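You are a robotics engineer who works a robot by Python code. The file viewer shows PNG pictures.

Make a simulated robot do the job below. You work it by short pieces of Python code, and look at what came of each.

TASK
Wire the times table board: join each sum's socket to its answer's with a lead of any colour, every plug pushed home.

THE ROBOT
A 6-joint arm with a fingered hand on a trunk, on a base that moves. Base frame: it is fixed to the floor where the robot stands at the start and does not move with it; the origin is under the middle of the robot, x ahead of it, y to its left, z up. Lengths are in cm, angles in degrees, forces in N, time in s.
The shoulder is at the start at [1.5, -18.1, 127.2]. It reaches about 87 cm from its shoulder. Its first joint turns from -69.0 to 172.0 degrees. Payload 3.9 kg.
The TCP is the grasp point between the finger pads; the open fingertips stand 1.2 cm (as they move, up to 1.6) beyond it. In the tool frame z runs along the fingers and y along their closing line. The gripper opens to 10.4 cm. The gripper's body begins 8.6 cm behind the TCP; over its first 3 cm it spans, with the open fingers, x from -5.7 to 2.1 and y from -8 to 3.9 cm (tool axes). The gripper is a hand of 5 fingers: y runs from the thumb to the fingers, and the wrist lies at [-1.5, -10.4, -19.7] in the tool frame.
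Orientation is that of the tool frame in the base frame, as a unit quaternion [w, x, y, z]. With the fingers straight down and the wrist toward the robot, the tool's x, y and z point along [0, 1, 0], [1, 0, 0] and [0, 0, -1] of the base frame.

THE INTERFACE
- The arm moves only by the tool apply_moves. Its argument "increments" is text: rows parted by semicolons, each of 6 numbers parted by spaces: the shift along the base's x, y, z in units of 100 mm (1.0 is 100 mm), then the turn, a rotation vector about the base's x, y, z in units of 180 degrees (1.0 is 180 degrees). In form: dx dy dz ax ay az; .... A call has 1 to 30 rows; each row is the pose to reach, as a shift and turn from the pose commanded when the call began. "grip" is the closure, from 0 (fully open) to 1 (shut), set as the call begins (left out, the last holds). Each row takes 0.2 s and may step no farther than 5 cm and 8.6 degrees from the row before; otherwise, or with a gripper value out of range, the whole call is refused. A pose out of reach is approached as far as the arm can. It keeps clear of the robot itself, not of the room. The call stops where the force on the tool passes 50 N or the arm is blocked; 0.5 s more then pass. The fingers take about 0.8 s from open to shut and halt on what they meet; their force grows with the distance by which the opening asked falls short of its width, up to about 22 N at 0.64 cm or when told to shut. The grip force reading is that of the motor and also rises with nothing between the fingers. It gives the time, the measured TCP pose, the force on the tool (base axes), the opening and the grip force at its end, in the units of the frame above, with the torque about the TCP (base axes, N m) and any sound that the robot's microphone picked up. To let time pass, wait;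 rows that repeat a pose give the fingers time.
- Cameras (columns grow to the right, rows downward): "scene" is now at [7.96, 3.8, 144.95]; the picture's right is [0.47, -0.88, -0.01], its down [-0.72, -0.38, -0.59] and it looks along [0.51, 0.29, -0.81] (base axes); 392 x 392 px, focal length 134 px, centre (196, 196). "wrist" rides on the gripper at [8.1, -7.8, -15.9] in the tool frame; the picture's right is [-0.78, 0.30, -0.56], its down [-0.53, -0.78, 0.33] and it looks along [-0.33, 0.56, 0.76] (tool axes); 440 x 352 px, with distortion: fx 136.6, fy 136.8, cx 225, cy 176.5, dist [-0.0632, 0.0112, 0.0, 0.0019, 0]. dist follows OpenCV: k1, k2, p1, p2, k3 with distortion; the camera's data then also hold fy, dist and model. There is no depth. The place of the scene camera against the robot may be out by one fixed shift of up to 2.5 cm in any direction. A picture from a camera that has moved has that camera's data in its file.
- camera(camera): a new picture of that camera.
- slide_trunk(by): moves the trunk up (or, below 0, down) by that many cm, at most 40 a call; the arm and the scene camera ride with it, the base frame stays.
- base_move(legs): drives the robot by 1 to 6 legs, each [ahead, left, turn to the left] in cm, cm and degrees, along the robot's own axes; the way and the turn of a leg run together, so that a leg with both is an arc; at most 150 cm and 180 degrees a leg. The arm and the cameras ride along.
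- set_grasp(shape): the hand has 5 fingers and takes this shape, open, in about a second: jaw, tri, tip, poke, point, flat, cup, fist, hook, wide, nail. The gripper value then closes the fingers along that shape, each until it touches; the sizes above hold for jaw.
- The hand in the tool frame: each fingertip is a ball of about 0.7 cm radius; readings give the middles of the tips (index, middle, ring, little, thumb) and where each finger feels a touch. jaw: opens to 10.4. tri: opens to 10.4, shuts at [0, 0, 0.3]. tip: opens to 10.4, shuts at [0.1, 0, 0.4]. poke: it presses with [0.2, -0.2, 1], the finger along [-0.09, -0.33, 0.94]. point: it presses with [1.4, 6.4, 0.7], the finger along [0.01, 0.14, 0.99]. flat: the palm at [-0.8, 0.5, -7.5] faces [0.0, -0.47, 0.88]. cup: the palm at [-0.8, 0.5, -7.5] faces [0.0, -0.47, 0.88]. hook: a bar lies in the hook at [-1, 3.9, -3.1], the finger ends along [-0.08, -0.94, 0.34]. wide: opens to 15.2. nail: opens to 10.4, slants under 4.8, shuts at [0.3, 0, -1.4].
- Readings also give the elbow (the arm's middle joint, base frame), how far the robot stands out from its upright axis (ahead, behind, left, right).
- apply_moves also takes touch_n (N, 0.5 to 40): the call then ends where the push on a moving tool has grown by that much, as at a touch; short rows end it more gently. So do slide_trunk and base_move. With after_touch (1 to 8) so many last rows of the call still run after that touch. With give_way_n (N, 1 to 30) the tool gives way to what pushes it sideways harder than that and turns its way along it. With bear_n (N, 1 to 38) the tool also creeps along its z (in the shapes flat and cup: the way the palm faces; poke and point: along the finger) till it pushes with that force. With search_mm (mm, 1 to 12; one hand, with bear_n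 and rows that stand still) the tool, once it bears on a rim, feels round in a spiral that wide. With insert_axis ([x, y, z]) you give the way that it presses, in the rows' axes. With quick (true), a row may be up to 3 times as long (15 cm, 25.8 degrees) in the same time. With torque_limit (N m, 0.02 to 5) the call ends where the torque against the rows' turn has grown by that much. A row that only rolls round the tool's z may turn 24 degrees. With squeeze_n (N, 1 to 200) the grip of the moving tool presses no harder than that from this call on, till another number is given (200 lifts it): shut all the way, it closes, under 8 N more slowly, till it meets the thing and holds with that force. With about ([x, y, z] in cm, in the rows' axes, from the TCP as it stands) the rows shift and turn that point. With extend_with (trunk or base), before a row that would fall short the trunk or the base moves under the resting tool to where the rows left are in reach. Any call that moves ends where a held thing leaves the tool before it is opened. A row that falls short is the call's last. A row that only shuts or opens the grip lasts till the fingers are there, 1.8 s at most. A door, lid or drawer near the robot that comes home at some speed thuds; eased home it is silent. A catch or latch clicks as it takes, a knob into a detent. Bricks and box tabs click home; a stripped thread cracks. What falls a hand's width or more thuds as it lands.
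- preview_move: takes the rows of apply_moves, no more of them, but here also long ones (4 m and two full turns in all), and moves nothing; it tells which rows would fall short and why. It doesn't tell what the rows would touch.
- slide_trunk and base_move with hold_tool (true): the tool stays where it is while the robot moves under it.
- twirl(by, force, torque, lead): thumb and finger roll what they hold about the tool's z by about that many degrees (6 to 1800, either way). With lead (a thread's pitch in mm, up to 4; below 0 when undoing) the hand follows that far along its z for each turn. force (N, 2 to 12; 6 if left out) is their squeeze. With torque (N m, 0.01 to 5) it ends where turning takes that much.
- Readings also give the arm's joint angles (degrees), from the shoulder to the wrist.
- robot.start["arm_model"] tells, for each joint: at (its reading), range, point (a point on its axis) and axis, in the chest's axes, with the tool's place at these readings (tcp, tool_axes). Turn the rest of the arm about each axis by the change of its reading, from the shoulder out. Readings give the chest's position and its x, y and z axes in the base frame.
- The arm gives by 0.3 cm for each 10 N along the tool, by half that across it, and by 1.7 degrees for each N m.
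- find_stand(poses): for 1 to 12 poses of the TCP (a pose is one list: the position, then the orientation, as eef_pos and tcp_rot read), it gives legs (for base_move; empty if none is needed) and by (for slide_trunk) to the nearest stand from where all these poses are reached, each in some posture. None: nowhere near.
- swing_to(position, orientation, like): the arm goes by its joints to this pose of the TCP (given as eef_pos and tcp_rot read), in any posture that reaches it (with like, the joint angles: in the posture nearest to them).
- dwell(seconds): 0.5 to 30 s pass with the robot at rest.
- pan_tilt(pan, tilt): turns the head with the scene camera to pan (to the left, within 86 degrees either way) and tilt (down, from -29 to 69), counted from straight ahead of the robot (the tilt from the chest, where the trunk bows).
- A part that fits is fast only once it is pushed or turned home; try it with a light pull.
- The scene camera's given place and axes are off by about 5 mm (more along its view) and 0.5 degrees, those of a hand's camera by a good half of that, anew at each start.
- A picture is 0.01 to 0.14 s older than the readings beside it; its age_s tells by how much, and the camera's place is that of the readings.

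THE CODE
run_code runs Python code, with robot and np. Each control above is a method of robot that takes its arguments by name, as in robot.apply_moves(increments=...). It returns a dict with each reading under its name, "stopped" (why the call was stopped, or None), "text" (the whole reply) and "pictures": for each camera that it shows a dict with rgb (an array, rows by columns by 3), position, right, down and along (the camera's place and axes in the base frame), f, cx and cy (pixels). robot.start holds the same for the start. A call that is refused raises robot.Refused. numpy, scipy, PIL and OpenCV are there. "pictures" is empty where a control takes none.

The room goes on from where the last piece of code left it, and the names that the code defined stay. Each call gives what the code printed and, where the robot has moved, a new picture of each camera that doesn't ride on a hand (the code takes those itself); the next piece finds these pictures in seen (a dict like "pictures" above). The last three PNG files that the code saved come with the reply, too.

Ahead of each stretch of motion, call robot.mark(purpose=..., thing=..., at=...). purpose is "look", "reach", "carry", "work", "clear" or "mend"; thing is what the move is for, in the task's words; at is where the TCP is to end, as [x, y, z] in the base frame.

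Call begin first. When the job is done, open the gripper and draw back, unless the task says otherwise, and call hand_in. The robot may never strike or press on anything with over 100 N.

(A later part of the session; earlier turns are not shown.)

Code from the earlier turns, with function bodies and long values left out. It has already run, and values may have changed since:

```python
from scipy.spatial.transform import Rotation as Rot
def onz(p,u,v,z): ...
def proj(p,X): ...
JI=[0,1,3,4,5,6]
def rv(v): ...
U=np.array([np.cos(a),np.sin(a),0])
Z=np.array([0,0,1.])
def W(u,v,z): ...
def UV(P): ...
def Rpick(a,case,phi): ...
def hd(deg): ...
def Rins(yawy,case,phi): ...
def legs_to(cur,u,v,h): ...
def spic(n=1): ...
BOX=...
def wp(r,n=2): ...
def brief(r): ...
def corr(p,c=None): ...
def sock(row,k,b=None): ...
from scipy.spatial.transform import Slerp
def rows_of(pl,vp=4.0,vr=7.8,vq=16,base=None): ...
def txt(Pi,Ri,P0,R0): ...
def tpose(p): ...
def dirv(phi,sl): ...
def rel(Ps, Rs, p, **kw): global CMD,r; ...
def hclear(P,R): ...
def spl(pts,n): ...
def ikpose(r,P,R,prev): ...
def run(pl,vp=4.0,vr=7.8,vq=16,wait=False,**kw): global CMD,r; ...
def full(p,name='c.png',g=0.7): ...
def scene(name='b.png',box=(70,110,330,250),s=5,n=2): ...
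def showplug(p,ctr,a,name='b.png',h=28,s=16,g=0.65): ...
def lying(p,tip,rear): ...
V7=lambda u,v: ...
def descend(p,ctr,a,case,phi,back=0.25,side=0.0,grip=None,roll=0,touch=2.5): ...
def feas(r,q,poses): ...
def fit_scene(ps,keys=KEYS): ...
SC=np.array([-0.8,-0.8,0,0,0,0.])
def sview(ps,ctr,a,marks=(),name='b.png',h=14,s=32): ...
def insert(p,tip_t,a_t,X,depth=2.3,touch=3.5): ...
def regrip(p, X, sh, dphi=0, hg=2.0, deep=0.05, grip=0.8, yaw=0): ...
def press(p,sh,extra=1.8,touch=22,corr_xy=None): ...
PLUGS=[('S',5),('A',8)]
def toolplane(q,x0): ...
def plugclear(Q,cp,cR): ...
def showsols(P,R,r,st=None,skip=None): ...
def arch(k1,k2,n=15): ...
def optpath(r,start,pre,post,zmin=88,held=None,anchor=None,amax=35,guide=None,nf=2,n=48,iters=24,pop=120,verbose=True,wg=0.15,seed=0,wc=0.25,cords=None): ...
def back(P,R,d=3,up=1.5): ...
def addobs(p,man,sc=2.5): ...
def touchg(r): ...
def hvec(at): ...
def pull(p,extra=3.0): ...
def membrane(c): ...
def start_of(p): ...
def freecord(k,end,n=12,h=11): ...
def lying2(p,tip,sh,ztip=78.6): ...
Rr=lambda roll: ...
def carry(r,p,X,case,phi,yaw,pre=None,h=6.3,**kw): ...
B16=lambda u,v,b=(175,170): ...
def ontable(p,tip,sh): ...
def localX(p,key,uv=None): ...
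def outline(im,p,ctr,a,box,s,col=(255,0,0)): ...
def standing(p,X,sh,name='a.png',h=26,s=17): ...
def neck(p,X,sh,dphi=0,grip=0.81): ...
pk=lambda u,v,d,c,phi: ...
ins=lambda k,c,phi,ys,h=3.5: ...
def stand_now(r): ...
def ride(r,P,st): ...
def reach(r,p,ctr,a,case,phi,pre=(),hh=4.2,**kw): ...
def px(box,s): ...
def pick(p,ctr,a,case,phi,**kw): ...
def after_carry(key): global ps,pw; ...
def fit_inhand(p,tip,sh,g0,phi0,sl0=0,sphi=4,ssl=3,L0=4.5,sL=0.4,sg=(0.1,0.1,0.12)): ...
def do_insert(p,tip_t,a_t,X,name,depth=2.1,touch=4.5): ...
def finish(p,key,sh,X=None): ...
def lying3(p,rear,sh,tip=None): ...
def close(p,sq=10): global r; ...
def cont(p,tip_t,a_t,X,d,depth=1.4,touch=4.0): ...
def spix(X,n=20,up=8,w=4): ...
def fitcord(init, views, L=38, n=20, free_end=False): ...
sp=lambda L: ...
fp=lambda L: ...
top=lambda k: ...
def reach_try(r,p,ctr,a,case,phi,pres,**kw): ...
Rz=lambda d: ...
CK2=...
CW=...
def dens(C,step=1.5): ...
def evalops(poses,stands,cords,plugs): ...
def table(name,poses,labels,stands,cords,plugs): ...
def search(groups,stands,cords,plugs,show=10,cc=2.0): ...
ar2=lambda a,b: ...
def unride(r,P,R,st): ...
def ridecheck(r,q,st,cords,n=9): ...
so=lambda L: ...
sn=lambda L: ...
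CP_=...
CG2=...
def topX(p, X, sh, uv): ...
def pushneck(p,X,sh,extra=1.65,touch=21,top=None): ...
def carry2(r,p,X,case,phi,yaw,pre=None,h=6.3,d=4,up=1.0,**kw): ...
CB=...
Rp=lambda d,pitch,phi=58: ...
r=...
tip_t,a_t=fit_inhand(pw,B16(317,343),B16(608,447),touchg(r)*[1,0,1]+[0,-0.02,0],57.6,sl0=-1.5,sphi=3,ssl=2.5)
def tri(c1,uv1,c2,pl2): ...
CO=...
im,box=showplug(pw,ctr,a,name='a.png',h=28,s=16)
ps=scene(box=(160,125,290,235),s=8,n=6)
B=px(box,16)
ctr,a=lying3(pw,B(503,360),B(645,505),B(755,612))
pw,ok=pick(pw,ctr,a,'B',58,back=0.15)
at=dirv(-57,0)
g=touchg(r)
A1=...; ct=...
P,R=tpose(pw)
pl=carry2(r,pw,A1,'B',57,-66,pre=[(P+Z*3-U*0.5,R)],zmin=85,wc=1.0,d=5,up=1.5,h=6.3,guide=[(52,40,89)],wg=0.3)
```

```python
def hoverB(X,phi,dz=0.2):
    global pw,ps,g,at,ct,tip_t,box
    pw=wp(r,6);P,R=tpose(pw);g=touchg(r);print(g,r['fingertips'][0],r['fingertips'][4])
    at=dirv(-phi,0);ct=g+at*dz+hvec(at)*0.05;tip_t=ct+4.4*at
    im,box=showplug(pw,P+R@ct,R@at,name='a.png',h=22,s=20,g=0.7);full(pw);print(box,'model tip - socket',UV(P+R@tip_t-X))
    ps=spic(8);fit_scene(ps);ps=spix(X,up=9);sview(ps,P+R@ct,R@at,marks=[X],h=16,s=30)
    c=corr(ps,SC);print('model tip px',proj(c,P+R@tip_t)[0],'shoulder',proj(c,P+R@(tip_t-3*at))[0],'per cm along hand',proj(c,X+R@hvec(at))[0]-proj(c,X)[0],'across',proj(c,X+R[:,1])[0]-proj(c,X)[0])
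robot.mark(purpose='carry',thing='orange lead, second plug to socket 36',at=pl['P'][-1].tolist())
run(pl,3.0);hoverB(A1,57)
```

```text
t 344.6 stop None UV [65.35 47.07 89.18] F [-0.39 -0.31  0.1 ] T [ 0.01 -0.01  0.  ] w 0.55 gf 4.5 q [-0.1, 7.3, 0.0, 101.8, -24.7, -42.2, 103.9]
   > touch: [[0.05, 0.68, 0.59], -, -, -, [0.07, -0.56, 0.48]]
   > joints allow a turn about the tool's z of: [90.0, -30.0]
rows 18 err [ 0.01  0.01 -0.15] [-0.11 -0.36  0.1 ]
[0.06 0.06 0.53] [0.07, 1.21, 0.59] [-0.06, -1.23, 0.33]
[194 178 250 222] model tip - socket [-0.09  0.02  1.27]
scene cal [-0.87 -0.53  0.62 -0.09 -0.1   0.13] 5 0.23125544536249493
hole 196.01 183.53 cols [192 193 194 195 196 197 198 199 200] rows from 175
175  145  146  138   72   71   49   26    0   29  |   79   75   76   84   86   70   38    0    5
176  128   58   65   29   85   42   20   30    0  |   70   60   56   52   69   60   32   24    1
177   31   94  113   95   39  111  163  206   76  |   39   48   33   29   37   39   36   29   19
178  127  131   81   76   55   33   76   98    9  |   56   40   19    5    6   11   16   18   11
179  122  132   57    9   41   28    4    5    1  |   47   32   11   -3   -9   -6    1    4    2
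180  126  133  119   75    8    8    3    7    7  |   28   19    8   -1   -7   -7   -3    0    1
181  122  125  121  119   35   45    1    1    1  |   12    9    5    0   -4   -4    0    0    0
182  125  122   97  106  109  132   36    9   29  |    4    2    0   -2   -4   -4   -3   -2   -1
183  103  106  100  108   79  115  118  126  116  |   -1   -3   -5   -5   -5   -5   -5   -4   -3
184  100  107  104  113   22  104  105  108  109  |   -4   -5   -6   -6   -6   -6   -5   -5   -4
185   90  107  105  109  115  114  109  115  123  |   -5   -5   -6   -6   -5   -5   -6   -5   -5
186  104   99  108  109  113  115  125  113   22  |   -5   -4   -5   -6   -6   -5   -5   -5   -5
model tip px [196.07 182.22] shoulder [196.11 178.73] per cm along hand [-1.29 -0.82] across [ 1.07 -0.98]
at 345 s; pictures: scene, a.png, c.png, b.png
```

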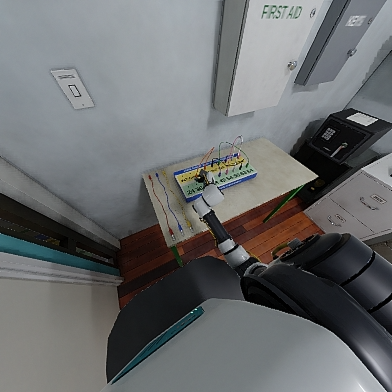

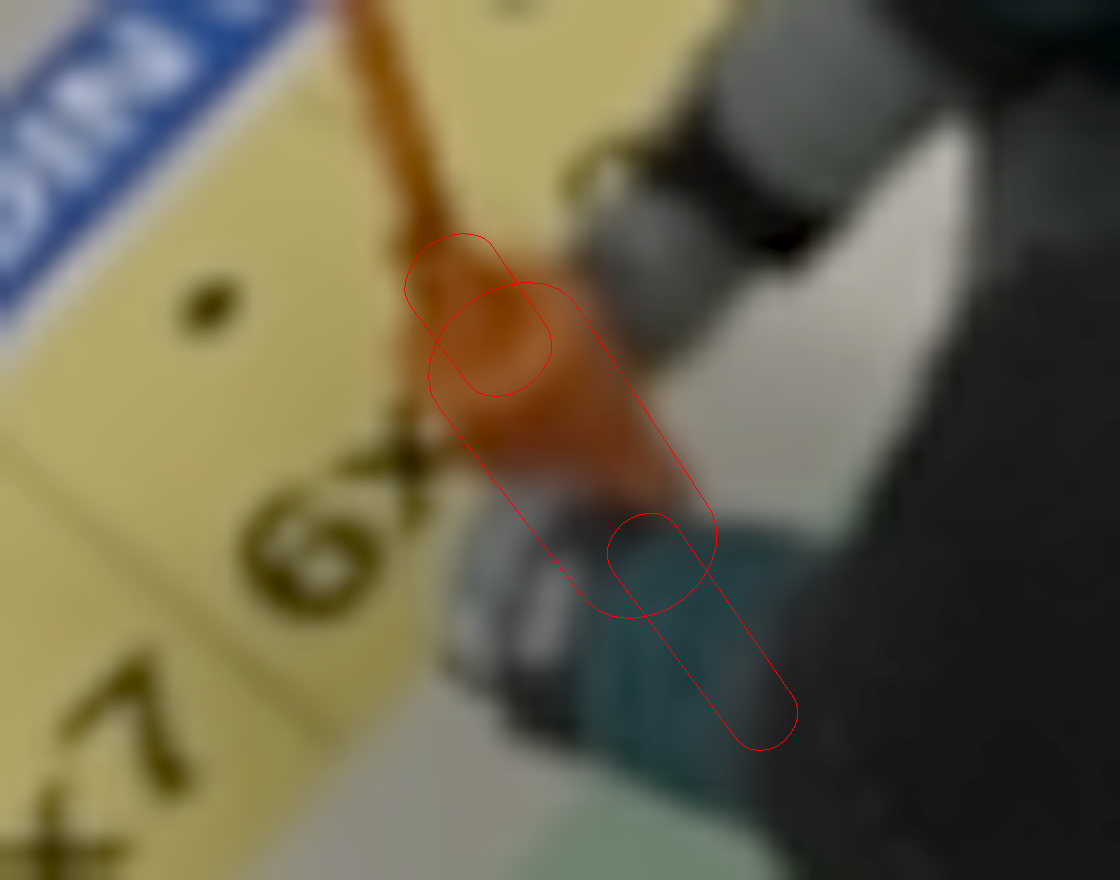

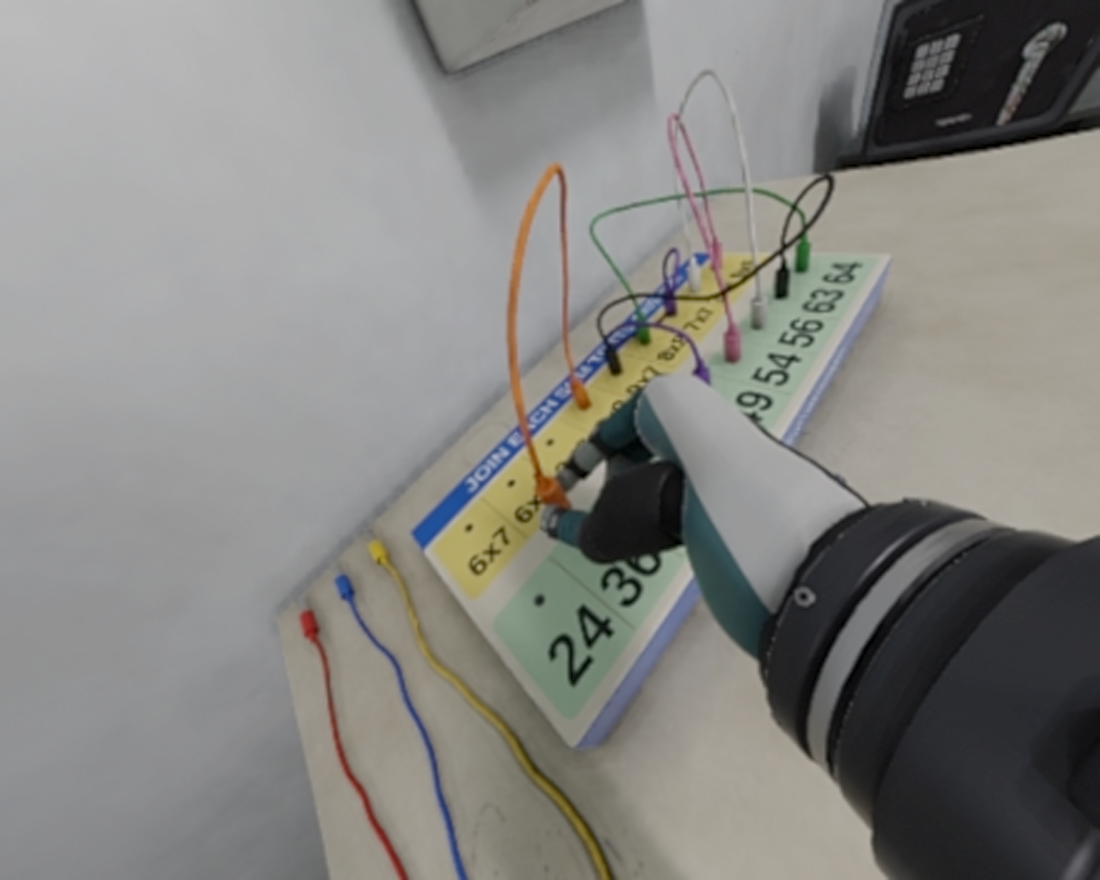

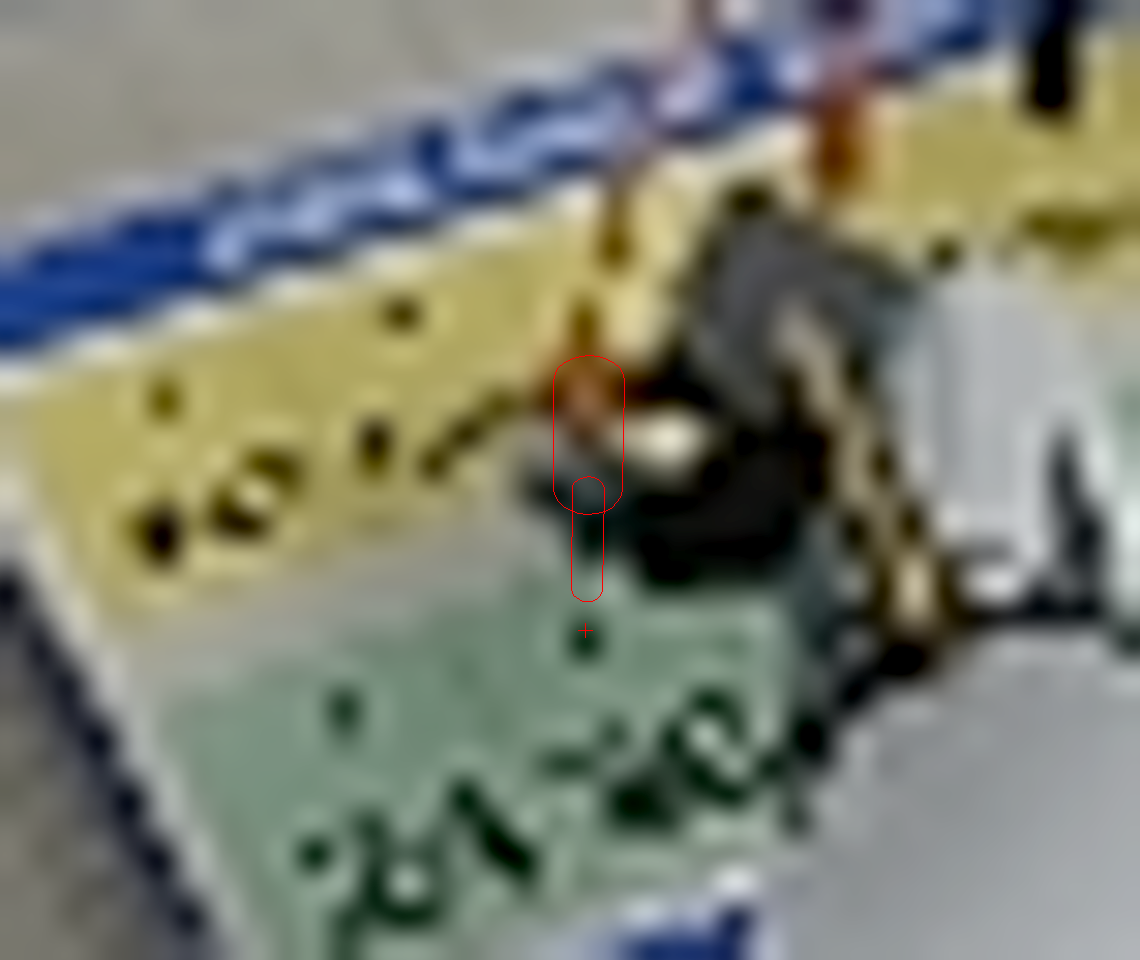

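```python
d1=localX(pw,('A',0))-sock('A',0);d2=localX(pw,('S',1))-sock('S',1);X=A1+(d1*0.65+d2*0.35)*0.8
ct=ct-at*0.08;tip_t=ct+4.4*at
pw=do_insert(pw,tip_t,at,X,'orange lead, second plug into socket 36',depth=1.35,touch=4.0)
```

```text
blob [215.36 239.61   0.78] pred [213.75 240.1 ]
socket off [-0.13 -0.23 -0.09]
blob [204.03 192.91   0.75] pred [203.22 193.16]
socket off [-0.08 -0.16 -0.05]
   [ -0.   8. 100. -24. -41. 105.] e 0.00 marg 31 det -13.9 hand 3.0 arm 10.7
   [ -1.   8.  96. -27. -37. 108.] e 0.00 marg 31 det -13.4 hand 0.7 arm 8.1
t 347.8 stop None UV [65.28 46.88 86.39] F [0.17 0.26 2.6 ] T [-0.03  0.01  0.  ] w 0.55 gf 6.0 q [-0.6, 7.6, 0.0, 97.0, -26.8, -37.8, 107.4]
   > touch: [[0.18, 0.76, 0.49], -, -, -, [0.07, -0.62, 0.42]]
   > joints allow a turn about the tool's z of: [100.0, -20.0]
tip - socket [-0.14  0.05 -1.35]
at 348 s; pictures: scene, a.png
```

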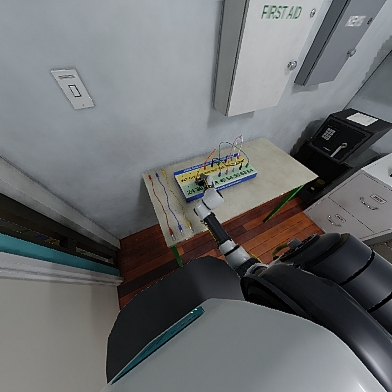

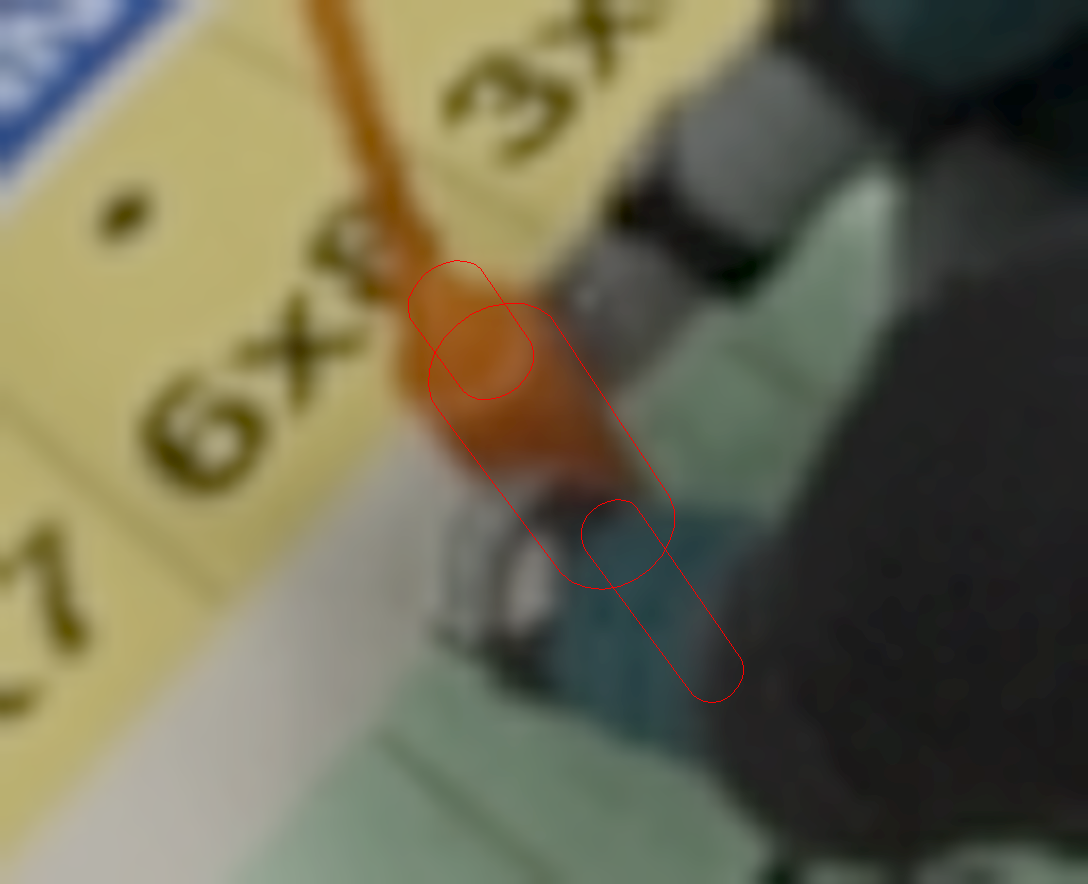

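```python
pw=neck(pw,X,1.87);im,box=standing(pw,X,1.87,h=22,s=20);print(box,r['fingertips'][0],r['fingertips'][4])
```

```text
t 349.7 stop None UV [65.79 46.75 88.31] F [-0.19  0.05 -0.4 ] T [-0.   -0.01 -0.02] w 1.77 gf 0.1 q [0.5, 7.9, 0.0, 99.9, -24.2, -41.4, 104.5]
   > joints allow a turn about the tool's z of: [90.0, -30.0]
pinch point - socket [ 0.2  -0.03  5.08]
[200 185 256 229] [-0.02, 1.75, 0.42] [-0.07, -1.77, 0.37]
at 350 s; pictures: scene, a.png
```

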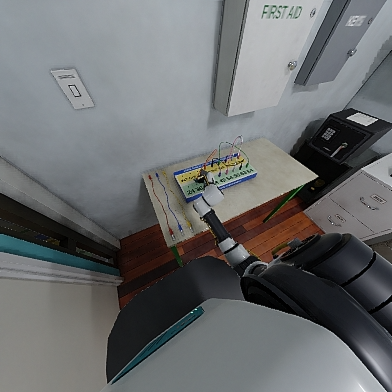

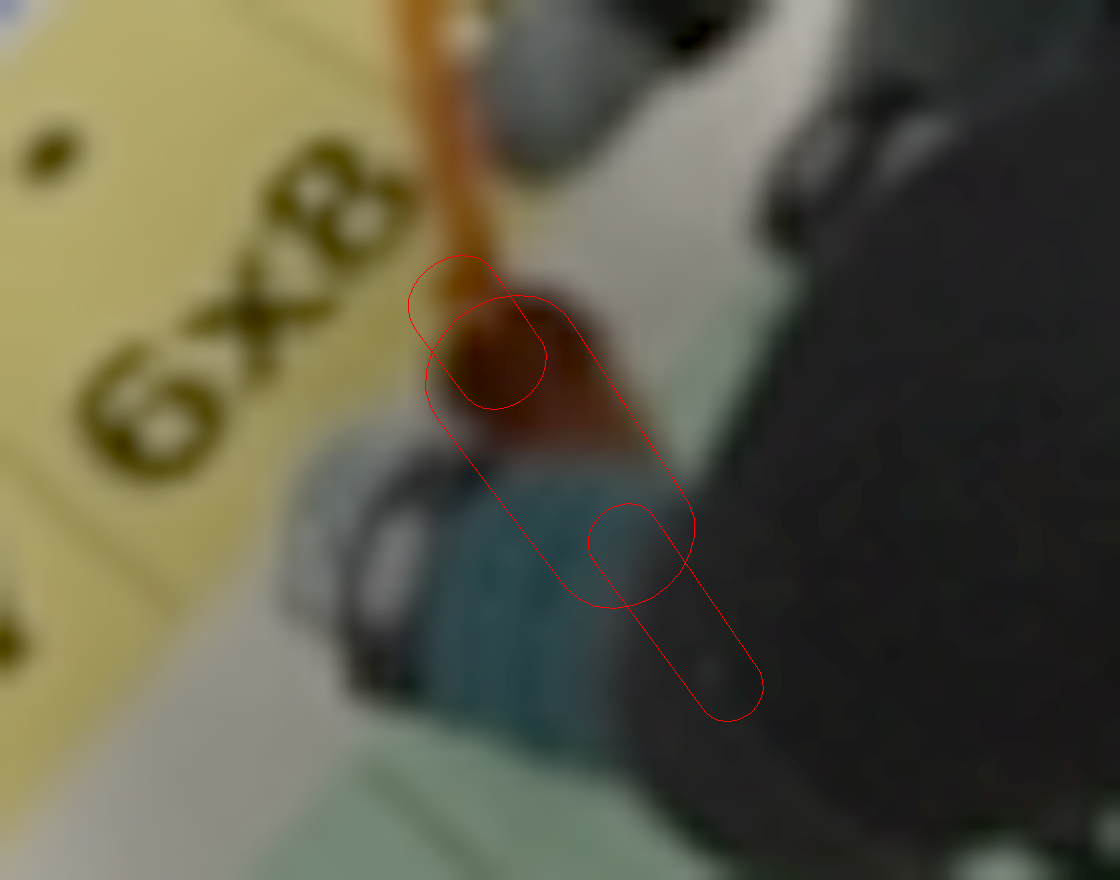

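```python
X2=topX(pw,X,1.87,px(box,20)(517,350))
robot.mark(purpose='work',thing='orange lead, push second plug home in socket 36',at=(A1+Z*3.4).tolist())
pw=finish(pw,('A',1),1.87,X=X2);full(pw);ps=scene(box=(140,125,270,250),s=8,n=8)
```

```text
plug top - X [-0.01 -0.17  0.  ]  pinch - plug [0.2  0.13 5.08] tool [-0.48 -0.08  0.38]
t 353.0 stop None UV [65.47 46.78 86.15] F [-1.88  3.82 13.5 ] T [ 0.04 -0.08  0.01] w 0.01 gf 9.8 q [-0.3, 8.0, 0.0, 95.0, -27.8, -35.5, 109.2]
   > touch: [[0.08, 0.39, 0.42], -, -, -, [0.26, -0.51, 0.46]]
   > joints allow a turn about the tool's z of: [100.0, -20.0]
   > heard: snap
pinch point - socket [-0.03  0.12  2.89]
t 353.9 stop None UV [65.5  46.79 86.49] F [ 0.02  5.48 -0.2 ] T [ 0.01 -0.01  0.02] w 0.01 gf 10.5 q [-0.1, 7.8, 0.0, 96.7, -26.1, -38.2, 107.0]
   > touch: [[0.04, 0.15, 0.33], -, -, -, [-0.05, -0.41, 0.44]]
   > joints allow a turn about the tool's z of: [100.0, -20.0]
TCP [65.5  46.78 86.4 ]
HOME ('A', 1)
at 354 s; pictures: scene, a.png, c.png, b.png
```

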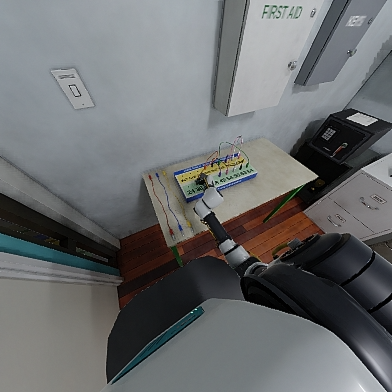

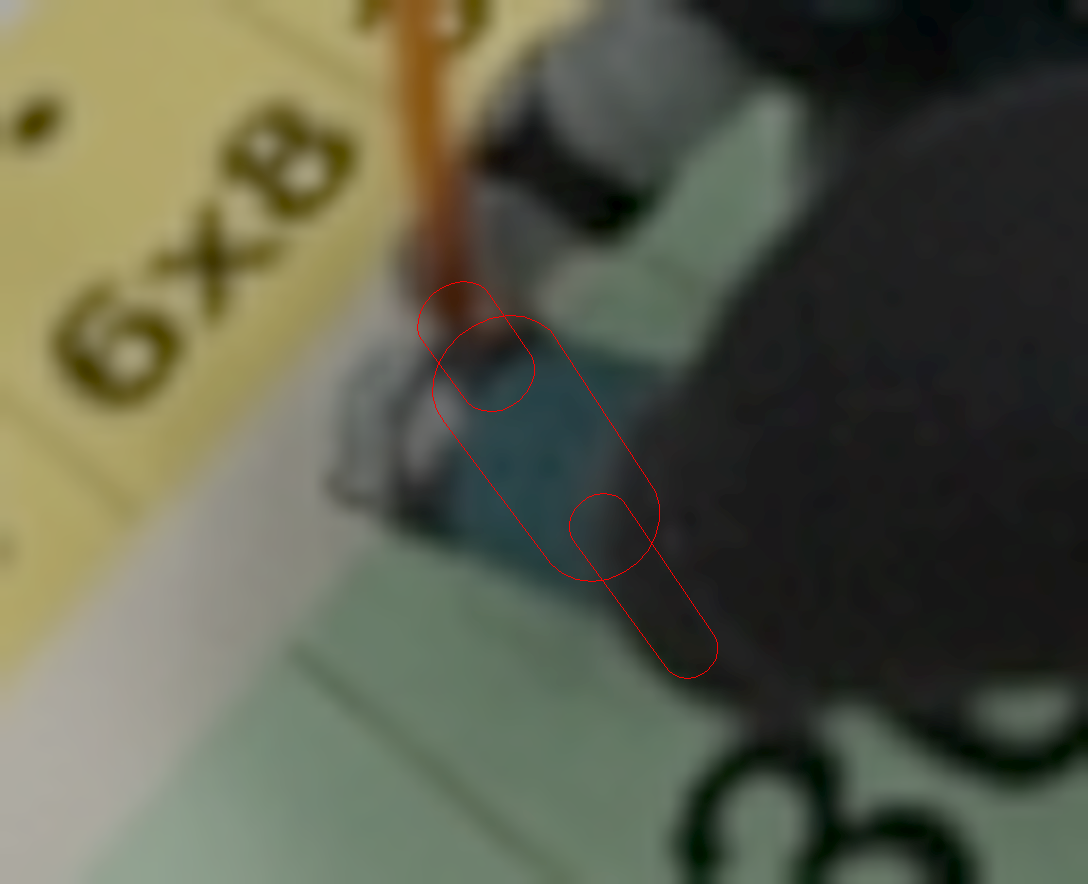

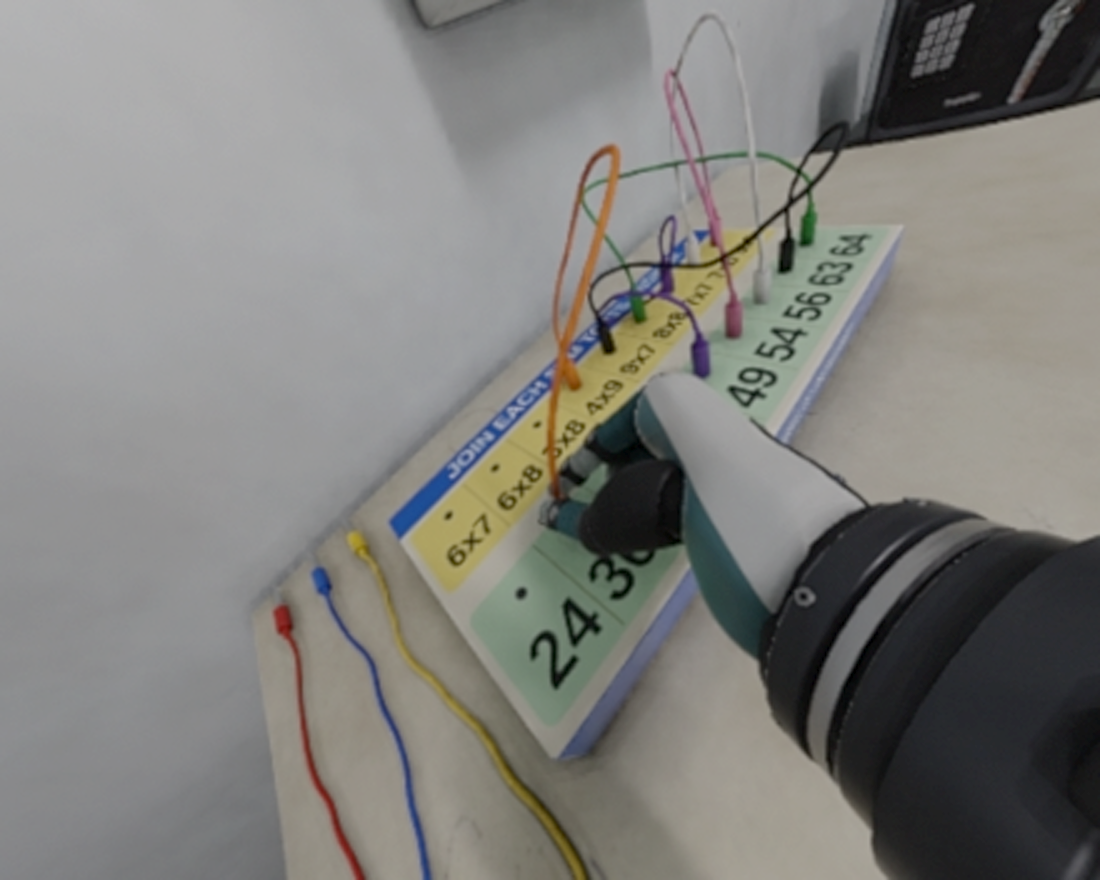

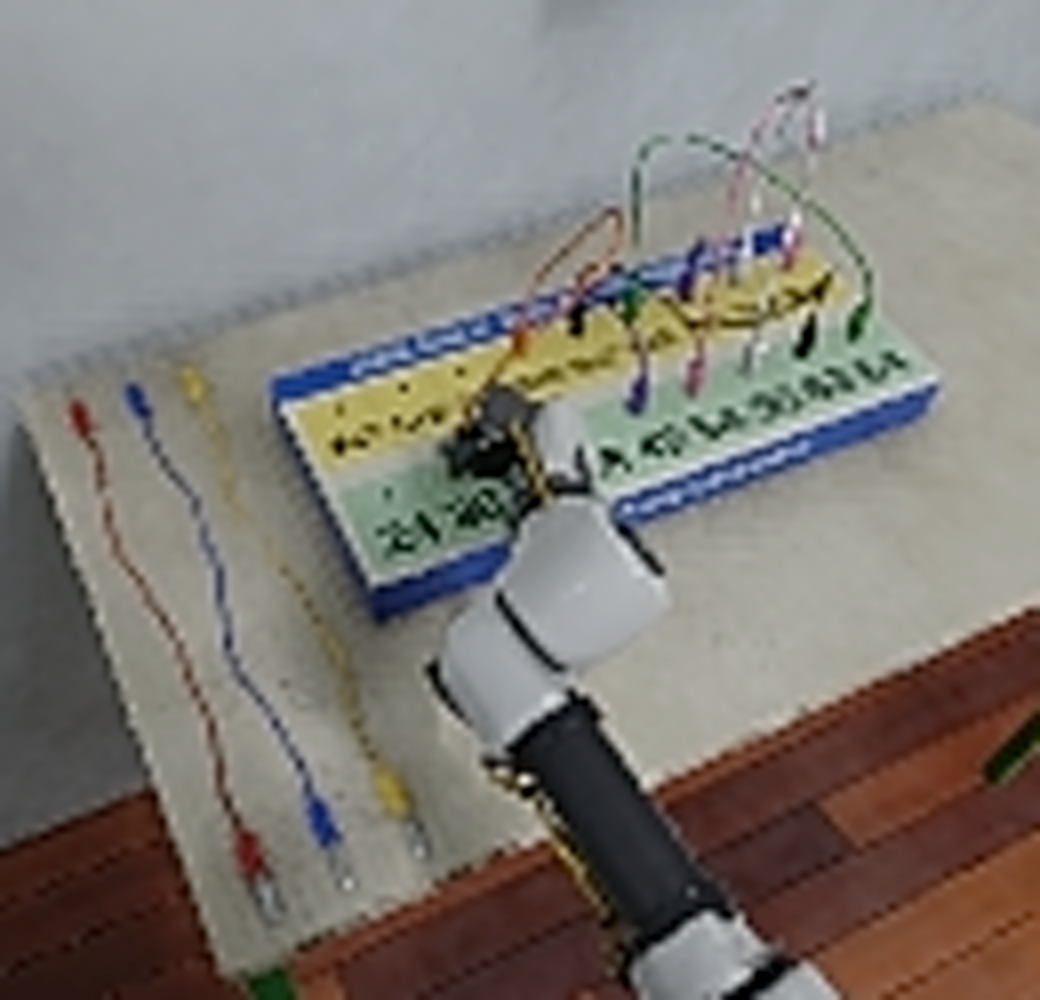

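```python
cs=corr(ps,SC);s8=px((140,125,270,250),8)
CO=fitcord(ar2(('S',3),('A',1)),[(cs,[s8(*q) for q in [(525,325),(570,285),(612,255),(620,215),(595,220),(555,260),(520,315),(495,370),(470,410)]]),(corr(pw),fp([(567,360),(557,310),(570,230),(590,170),(610,147),(617,175),(595,260),(570,345),(555,420),(555,490)]))]);print(np.round(CO[::2]).astype(int).tolist())
for q in [(193,384),(137,400),(80,415),(393,792),(322,825),(249,857)]: print(UV(onz(cs,*s8(*q),78.65)))
BOX['board']=[58.4,80.7,6.8,56.6,70,83.0]
C6=[CG2,CP_,CW,CK2,CB,CO]
hov=lambda u,v,d,c,phi:(W(u,v,84.5)-hd(d)*2,Rpick(hd(d),c,phi))
for v in (61,65.7): print(np.round(hclear(*pk(87.2,v,0,'A',58))[0],1))
GX=[[pk(87.3,61,0,'A',58)],[hov(87.7,61,0,'A',58)],[pk(87.3,70.4,0,'A',58)],[hov(87.7,70.4,0,'A',58)],ins(('S',2),'A',58,[-10,5]),ins(('S',1),'A',58,[-10,5]),ins(('S',0),'A',58,[-10,5,20])]
GY=[[pk(49,59,148,'A',59)],[hov(49,59,148,'A',59)],[pk(49,68,150,'A',59)],[hov(49,68,150,'A',59)],ins(('A',0),'A',58,[20,40,60,80]),ins(('A',3),'A',58,[60,75,90]),ins(('A',2),'A',58,[75,90])]
ST=[(u,v,h,z) for u in (4,10) for v in (60,68,76,84,90) for h in (-10,0,8,16,24,32,40) for z in (110,116,122,128)]
print('X');GXs,_=search(GX,ST,C6,PLUGS,show=10);print('Y');GYs,_=search(GY,ST,C6,PLUGS,show=10)
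```

```text
cost 39.2
[[75, 37, 87], [73, 33, 91], [72, 31, 94], [69, 32, 97], [69, 35, 98], [68, 38, 96], [66, 41, 96], [65, 42, 94], [66, 44, 91], [66, 46, 88]]
[87.43 61.02 78.65]
[87.65 65.82 78.65]
[88.02 70.55 78.65]
[46.27 61.06 78.65]
[46.2  66.04 78.65]
[46.24 70.92 78.65]
[3.2 3.6 3.1 5.3 1.6 1.1 1.  0.9 4.7 5.8 7.1 9.5 3.7 6.3]
[3.2 5.4 3.1 5.3 1.6 1.1 1.  3.  5.9 7.9 7.2 9.5 3.7 6.3]
X
(4, 90, 24, 110) [34 35 32 32 30 30 33] [0 0 0 0 0 1 2]
(10, 90, 24, 116) [40 32 36 29 31 41 37] [0 0 0 0 0 1 1]
(10, 84, 32, 122) [38 34 36 32 27 37 39] [0 0 0 0 0 1 1]
(10, 84, 24, 116) [39 30 30 28 27 35 32] [0 0 0 0 0 1 2]
(10, 90, 16, 116) [36 37 27 27 34 35 31] [0 0 0 0 0 0 0]
(10, 90, 24, 122) [30 42 27 36 30 44 48] [0 0 0 0 0 0 1]
(4, 90, 32, 116) [28 39 27 35 30 39 43] [0 0 0 0 0 0 1]
(10, 90, 32, 122) [38 37 41 33 26 38 43] [0 0 0 0 0 0 1]
(4, 90, 32, 110) [36 30 35 26 29 31 27] [0 0 0 0 0 0 0]
(10, 90, 40, 128) [28 38 27 38 25 43 46] [0 0 0 0 0 0 1]
Y
(4, 60, 24, 128) [35 32 29 26 38 24 28] [0 0 0 0 3 0 0]
(4, 76, 16, 128) [31 28 27 23 38 24 31] [0 0 0 0 2 2 1]
(10, 90, 8, 122) [28 25 26 24 40 21 21] [0 0 0 0 0 1 1]
(10, 90, 8, 128) [24 21 24 21 37 22 26] [0 0 0 0 0 1 0]
(4, 68, 16, 128) [29 25 26 21 43 29 33] [0 0 0 0 3 2 0]
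(10, 84, 8, 122) [29 27 22 20 35 22 25] [0 0 0 0 1 2 1]
(10, 84, 8, 128) [26 23 23 20 36 25 25] [0 0 0 0 1 1 1]
(4, 84, 16, 128) [29 27 28 26 38 25 20] [0 0 0 0 0 1 1]
(4, 60, 24, 122) [32 31 24 19 30 19 21] [0 0 0 0 3 0 0]
(4, 84, 16, 122) [33 31 29 27 40 18 21] [0 0 0 0 0 2 1]
at 354 s; pictures: none, as the robot has not moved
```

```python
ST=[(u,v,h,z) for u in (7,10.5) for v in (76,80,84,88) for h in (6,10,14,18,22) for z in (110,113,116,119,122)]
G,B=search(GX+GY,ST,C6,PLUGS,show=10)
print('yellow only');idx=[0,1,4,7,8,11];[print(ST[k],np.round(G[k]).astype(int),B[k]) for k in np.argsort(-G[:,idx].min(1))[:6]]
print('with A3');idx=[0,1,4,5,7,8,11,12];[print(ST[k],np.round(G[k]).astype(int),B[k]) for k in np.argsort(-G[:,idx].min(1))[:6]]
```

```text
(10.5, 88, 6, 116) [19 21  2 -1 37 32 26 32 29 25 23 33 22 14] [0 0 0 0 0 0 0 0 0 0 0 0 2 1]
(7, 88, 14, 119) [-99  26 -99  18  33  45  41  39  33  35  34  40  14   1] [0 0 0 0 0 1 2 0 0 0 0 0 2 1]
(10.5, 88, 6, 113) [ 22  21   0  -3  26  23  22  32  30  28  25  23   9 -99] [0 0 0 0 0 0 0 0 0 0 0 0 2 0]
(7, 88, 6, 110) [ 13  22 -99   0  26  22  21  27  21  21  17  24  25  15] [0 0 0 0 0 0 0 0 0 0 0 1 2 1]
(10.5, 84, 6, 116) [ 13  11 -99 -10  34  28  21  31  29  20  19  25  14  11] [0 0 0 0 0 0 1 0 0 0 0 0 2 1]
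(10.5, 88, 10, 122) [-99  28 -99  10  32  39  37  34  33  30  29  39  15  15] [0 0 0 0 0 1 2 0 0 0 0 0 2 1]
(10.5, 88, 10, 119) [ 13  28 -99   9  35  39  34  38  32  33  32  36  12 -99] [0 0 0 0 0 1 2 0 0 0 0 0 2 0]
(10.5, 88, 18, 122) [ 19  36   7  27  32  46  49  24   6  31  20  37 -99 -99] [0 0 0 0 0 1 2 0 0 0 0 0 0 0]
(10.5, 88, 14, 119) [ 26  32  18  19  34  42  36  24  12  32  24  33 -99 -99] [0 0 0 0 0 0 0 0 0 0 0 0 0 0]
(7, 88, 10, 116) [-99  28 -99  12  35  37  31  32  29  28  25  38  22  14] [0 0 0 0 0 0 1 0 0 0 0 0 2 1]
yellow only
(10.5, 84, 10, 116) [ 23  22   3  -1  32  33  26  28  23  27  26  31 -99 -99] [0 0 0 0 0 0 0 0 0 0 0 0 0 0]
(10.5, 88, 6, 113) [ 22  21   0  -3  26  23  22  32  30  28  25  23   9 -99] [0 0 0 0 0 0 0 0 0 0 0 0 2 0]
(10.5, 88, 10, 116) [ 28  28  11   9  35  34  31  26  20  30  30  31 -99 -99] [0 0 0 0 0 0 0 0 0 0 0 0 0 0]
(10.5, 80, 14, 119) [ 20  23 -99   1  33  33  28  28  20  27  25  29 -99 -99] [0 0 0 0 0 1 2 0 0 0 0 0 0 0]
(10.5, 88, 6, 116) [19 21  2 -1 37 32 26 32 29 25 23 33 22 14] [0 0 0 0 0 0 0 0 0 0 0 0 2 1]
(7, 88, 10, 110) [ 27  28  12  10  21  17  15  22  21  30  30  19 -99 -99] [0 0 0 0 0 0 0 0 0 0 0 1 0 0]
with A3
(10.5, 88, 6, 116) [19 21  2 -1 37 32 26 32 29 25 23 33 22 14] [0 0 0 0 0 0 0 0 0 0 0 0 2 1]
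(7, 88, 6, 110) [ 13  22 -99   0  26  22  21  27  21  21  17  24  25  15] [0 0 0 0 0 0 0 0 0 0 0 1 2 1]
(10.5, 88, 10, 119) [ 13  28 -99   9  35  39  34  38  32  33  32  36  12 -99] [0 0 0 0 0 1 2 0 0 0 0 0 2 0]
(10.5, 84, 6, 116) [ 13  11 -99 -10  34  28  21  31  29  20  19  25  14  11] [0 0 0 0 0 0 1 0 0 0 0 0 2 1]
(7, 88, 10, 113) [  9  28 -99  11  36  32  31  33  31  31  27  28  13 -99] [0 0 0 0 0 0 0 0 0 0 0 0 2 0]
(7, 84, 6, 110) [  9  12 -99  -9  22  21  18  27  22  16  14  23  17  10] [0 0 0 0 0 0 0 0 0 0 0 1 2 1]
at 354 s; pictures: none, as the robot has not moved
```

```python
search(GX+GY,[(11,88,h,z) for h in (5,7,9,11) for z in (115,117,119)],C6,PLUGS,show=6)
st=(11,88,8,117);CORDS=[CG2,CP_,CW,CK2,CB,membrane(dens(CO,2))]
ctr=W(87.6,61,78.65);a=hd(0);Rt=Rpick(a,'A',58)
P,R=tpose(pw);s0=stand_now(r)
Rm=Slerp([0,1],Rot.from_matrix([R,rv([0,0,np.radians(s0[2]-st[2])])@Rt]))(0.6).as_matrix()
pl=optpath(r,(P,R),[back(P,R,3.5,1.2)],[(W(62,50,96.5),Rm)],zmin=84,wc=2,nf=1);ridecheck(r,pl['Q'][-1],st,[CO],n=5)
Pi,Ri=rows_of(pl);print(robot.preview_move(increments=txt(Pi[:30],Ri[:30],P,R))['text'].split('\n')[0])
```

```text
(11, 88, 7, 117) [22 23  4  1 36 33 27 35 33 28 27 33 17  6] [0 0 0 0 0 0 0 0 0 0 0 0 2 1]
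(11, 88, 5, 115) [19 18 -1 -5 35 31 25 32 28 24 22 29 21 11] [0 0 0 0 0 0 0 0 0 0 0 0 2 1]
(11, 88, 11, 119) [ 22  29  11  11  35  38  34  33  25  34  32  34   2 -99] [0 0 0 0 0 0 1 0 0 0 0 0 2 0]
(11, 88, 9, 119) [ 16  27 -99   6  35  38  33  38  33  31  31  36  14   2] [0 0 0 0 0 1 2 0 0 0 0 0 2 1]
(11, 88, 9, 117) [ 27  27   9   6  36  36  30  32  26  31  31  32   3 -99] [0 0 0 0 0 0 0 0 0 0 0 0 2 0]
(11, 88, 7, 119) [  2  24 -99   2  35  36  33  32  30  26  25  36  19  18] [0 0 0 0 0 1 2 0 0 0 0 0 2 1]
ok True cost 31.8 marg 13 det -18.3..-12.2 hand -0.1 arm 7.8 rows 8 end [ 12. -10. 112. -42. -79.  92.]
    hand table 4.9 step 8 part 6
    hand board -0.1 step 8 part 6
    (66 47 86.4) (64 45 85.4) (63 45 85.8) (62 45 87.4) (62 46 90.1) (62 47 93.2) (61 49 96.1) (59 50 98.1) (58 51 99.3) (59 51 99.8) (59 51 99.7) (60 50 99.1) (61 50 97.9)
    plugs [ 0.   1.1  2.1  2.3  3.8  6.6  9.7 11.8 12.4 12.4 11.7 10.3] 
    cords [-0.4  1.4  1.8  1.3  1.7  3.5  6.5  8.9  8.9  8.6  7.8  6.6]
leg [2.9, 13.6, 4.0]
  base [10. 74.] tcp [62. 49. 96.] hand 12.2 arm 16.3 cords 5.7
  base [10. 78.] tcp [63. 54. 96.] hand 12.1 arm 15.9 cords 8.4
  base [10. 81.] tcp [64. 58. 96.] hand 12.1 arm 15.6 cords 12.1
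  base [11. 85.] tcp [64. 63. 96.] hand 12.4 arm 15.3 cords 15.1
  base [11. 88.] tcp [65. 67. 96.] hand 13.9 arm 15.2 cords 18.4
would fall short: row 5, 6, 7, 8 (row 5: the arm would meet the robot's body; short by 0.3 cm and 1.0 degrees; another posture of the arm reaches the last pose; with extend_with the robot looks for a place from which the rows are in reach)
at 354 s; pictures: scene
```

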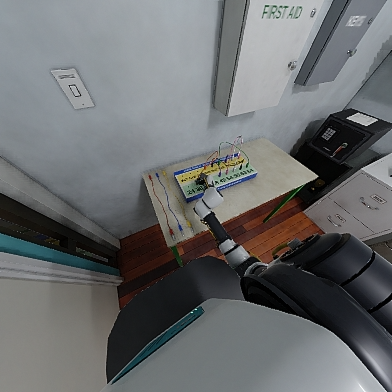

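```python
st=(11,88,8,117.5)
P,R=tpose(pw);Pb=back(P,R,5.0,4.5)[0];hb=(Pb-P)*[1,1,0]
Ps=[P,P+hb*0.3+Z*0.4,P+hb*0.65+Z*1.8,P+hb*0.92+Z*3.6,Pb]
feas(r,np.array(r['joint angles']),[(x,R) for x in Ps]);q=ikpose(r,Pb,R,np.array(r['joint angles']));ridecheck(r,q,st,[CO],n=6)
print(robot.preview_move(increments=txt(Ps,[R]*5,P,R))['text'].split('\n')[0])
```

```text
[ -0.   8.  96. -26. -38. 108.] e 0.00 marg 31 det -13.8 hand 0.8 arm 8.4
   [ -3.  10.  99. -25. -39. 108.] e 0.00 marg 33 det -13.2 hand 1.2 arm 8.8
   [ -6.  12. 105. -23. -41. 108.] e 0.00 marg 35 det -12.4 hand 2.6 arm 10.2
   [ -8.  14. 110. -20. -44. 108.] e 0.00 marg 34 det -11.6 hand 4.5 arm 12.0
   [ -8.  15. 112. -20. -46. 108.] e 0.00 marg 32 det -11.3 hand 5.4 arm 12.9
leg [2.9, 13.6, 4.0]
  base [10. 74.] tcp [61. 44. 91.] hand 5.3 arm 12.8 cords 5.0
  base [10. 77.] tcp [62. 48. 91.] hand 5.2 arm 12.8 cords 3.7
  base [10. 80.] tcp [62. 51. 91.] hand 5.2 arm 12.8 cords 4.6
  base [11. 83.] tcp [63. 55. 91.] hand 5.2 arm 12.8 cords 5.5
  base [11. 85.] tcp [64. 58. 91.] hand 5.2 arm 12.8 cords 7.5
  base [11. 88.] tcp [64. 62. 91.] hand 5.2 arm 12.8 cords 10.4
every row is in reach
at 354 s; pictures: scene
```

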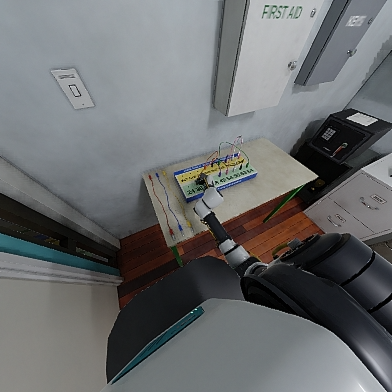

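```python
robot.mark(purpose='clear',thing='orange lead',at=Pb.tolist())
rel(Ps,[R]*5,pw,grip=0.73);assert not r['stopped']
robot.mark(purpose='reach',thing='yellow lead, far plug',at=(ctr-a*2.5+Z*5).tolist())
r=robot.base_move(legs=legs_to(r['robot x, y, heading'],*st[:3]));brief(r);print(stand_now(r))
pw=wp(r,3);full(pw);ps=scene(box=(130,115,290,255),s=7,n=6)
P,R=tpose(pw);dz=stand_now(r)[3]-st[3];Pt=ctr-a*2.5+Z*(5+dz)
pl=optpath(r,(P,R),[],[(Pt,Rt)],zmin=86,wc=2,nf=1);print(np.round(pl['Q'][::9][:,JI]))
Pi,Ri=rows_of(pl);print(robot.preview_move(increments=txt(Pi[:30],Ri[:30],P,R))['text'].split('\n')[0])
for z in (126,123,120,117.5): showsols(ctr-a*2.5+Z*(5+z-117.5),Rt,r,(*stand_now(r)[:3],z))
```

```text
t 357.1 stop None UV [61.04 44.34 91.28] F [ 0.38 -0.52 -0.6 ] T [ 0.05  0.03 -0.02] w 2.96 gf 0.0 q [-7.9, 15.0, 0.0, 112.3, -19.7, -46.6, 107.0]
   > joints allow a turn about the tool's z of: [80.0, -30.0]
t 359.1 stop None UV [64.37 61.94 91.21] F [ 0.82 -0.43  0.2 ] T [-0.02 -0.01  0.03] w 2.96 gf 0.0 q [-7.9, 14.9, 0.0, 112.4, -19.7, -46.7, 106.9]
(np.float64(10.723402167557884), np.float64(88.35521006682524), 7.800000000000001, 125.93)
ok True cost 9.4 marg 26 det -28.5..-11.2 hand 5.7 arm 12.1 rows 8 end [ 53.   3.  37. -42. -68. 116.]
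    (64 62 91.2) (67 62 91.4) (69 61 91.5) (72 61 91.6) (74 61 91.7) (76 61 91.7) (78 61 91.8) (80 61 92.0) (81 61 92.1) (83 61 92.1) (84 61 92.0) (85 61 92.0) (85 61 92.0)
    plugs [10.2  9.2  8.4  8.2  8.6  9.5 10.6 12.  13.3 14.5 15.5 16.4] 
    cords [10.9  9.9  9.1  8.9  9.3 10.1 11.3 12.6 13.9 15.1 16.2 17. ]
[[ -8.  16. 112. -20. -46. 108.]
 [ -2.  14. 106. -21. -48. 108.]
 [  5.  12. 100. -24. -50. 109.]
 [ 11.  10.  94. -26. -52. 110.]
 [ 17.   9.  87. -28. -54. 111.]
 [ 24.   8.  80. -30. -56. 111.]
 [ 30.   6.  72. -32. -59. 112.]
 [ 36.   5.  64. -35. -61. 113.]
 [ 42.   4.  55. -37. -63. 114.]
 [ 47.   3.  46. -40. -65. 115.]]
every row is in reach
    [ 53   3  36 -42 -67 117] marg 26 det -23.4 hand 8.4 arm 16.2 plug 16.9 ('A', 1) part 7
    [ 53   3  40 -42 -69 116] marg 26 det -25.4 hand 6.2 arm 16.2 plug 15.8 ('A', 1) part 7
    [ 52   3  43 -41 -70 114] marg 26 det -27.1 hand 3.3 arm 13.6 plug 15.0 ('A', 1) part 7
    [ 52   3  46 -41 -71 113] marg 26 det -28.3 hand 1.4 arm 11.2 plug 14.9 ('A', 1) part 7
at 359 s; pictures: scene, c.png, b.png
```

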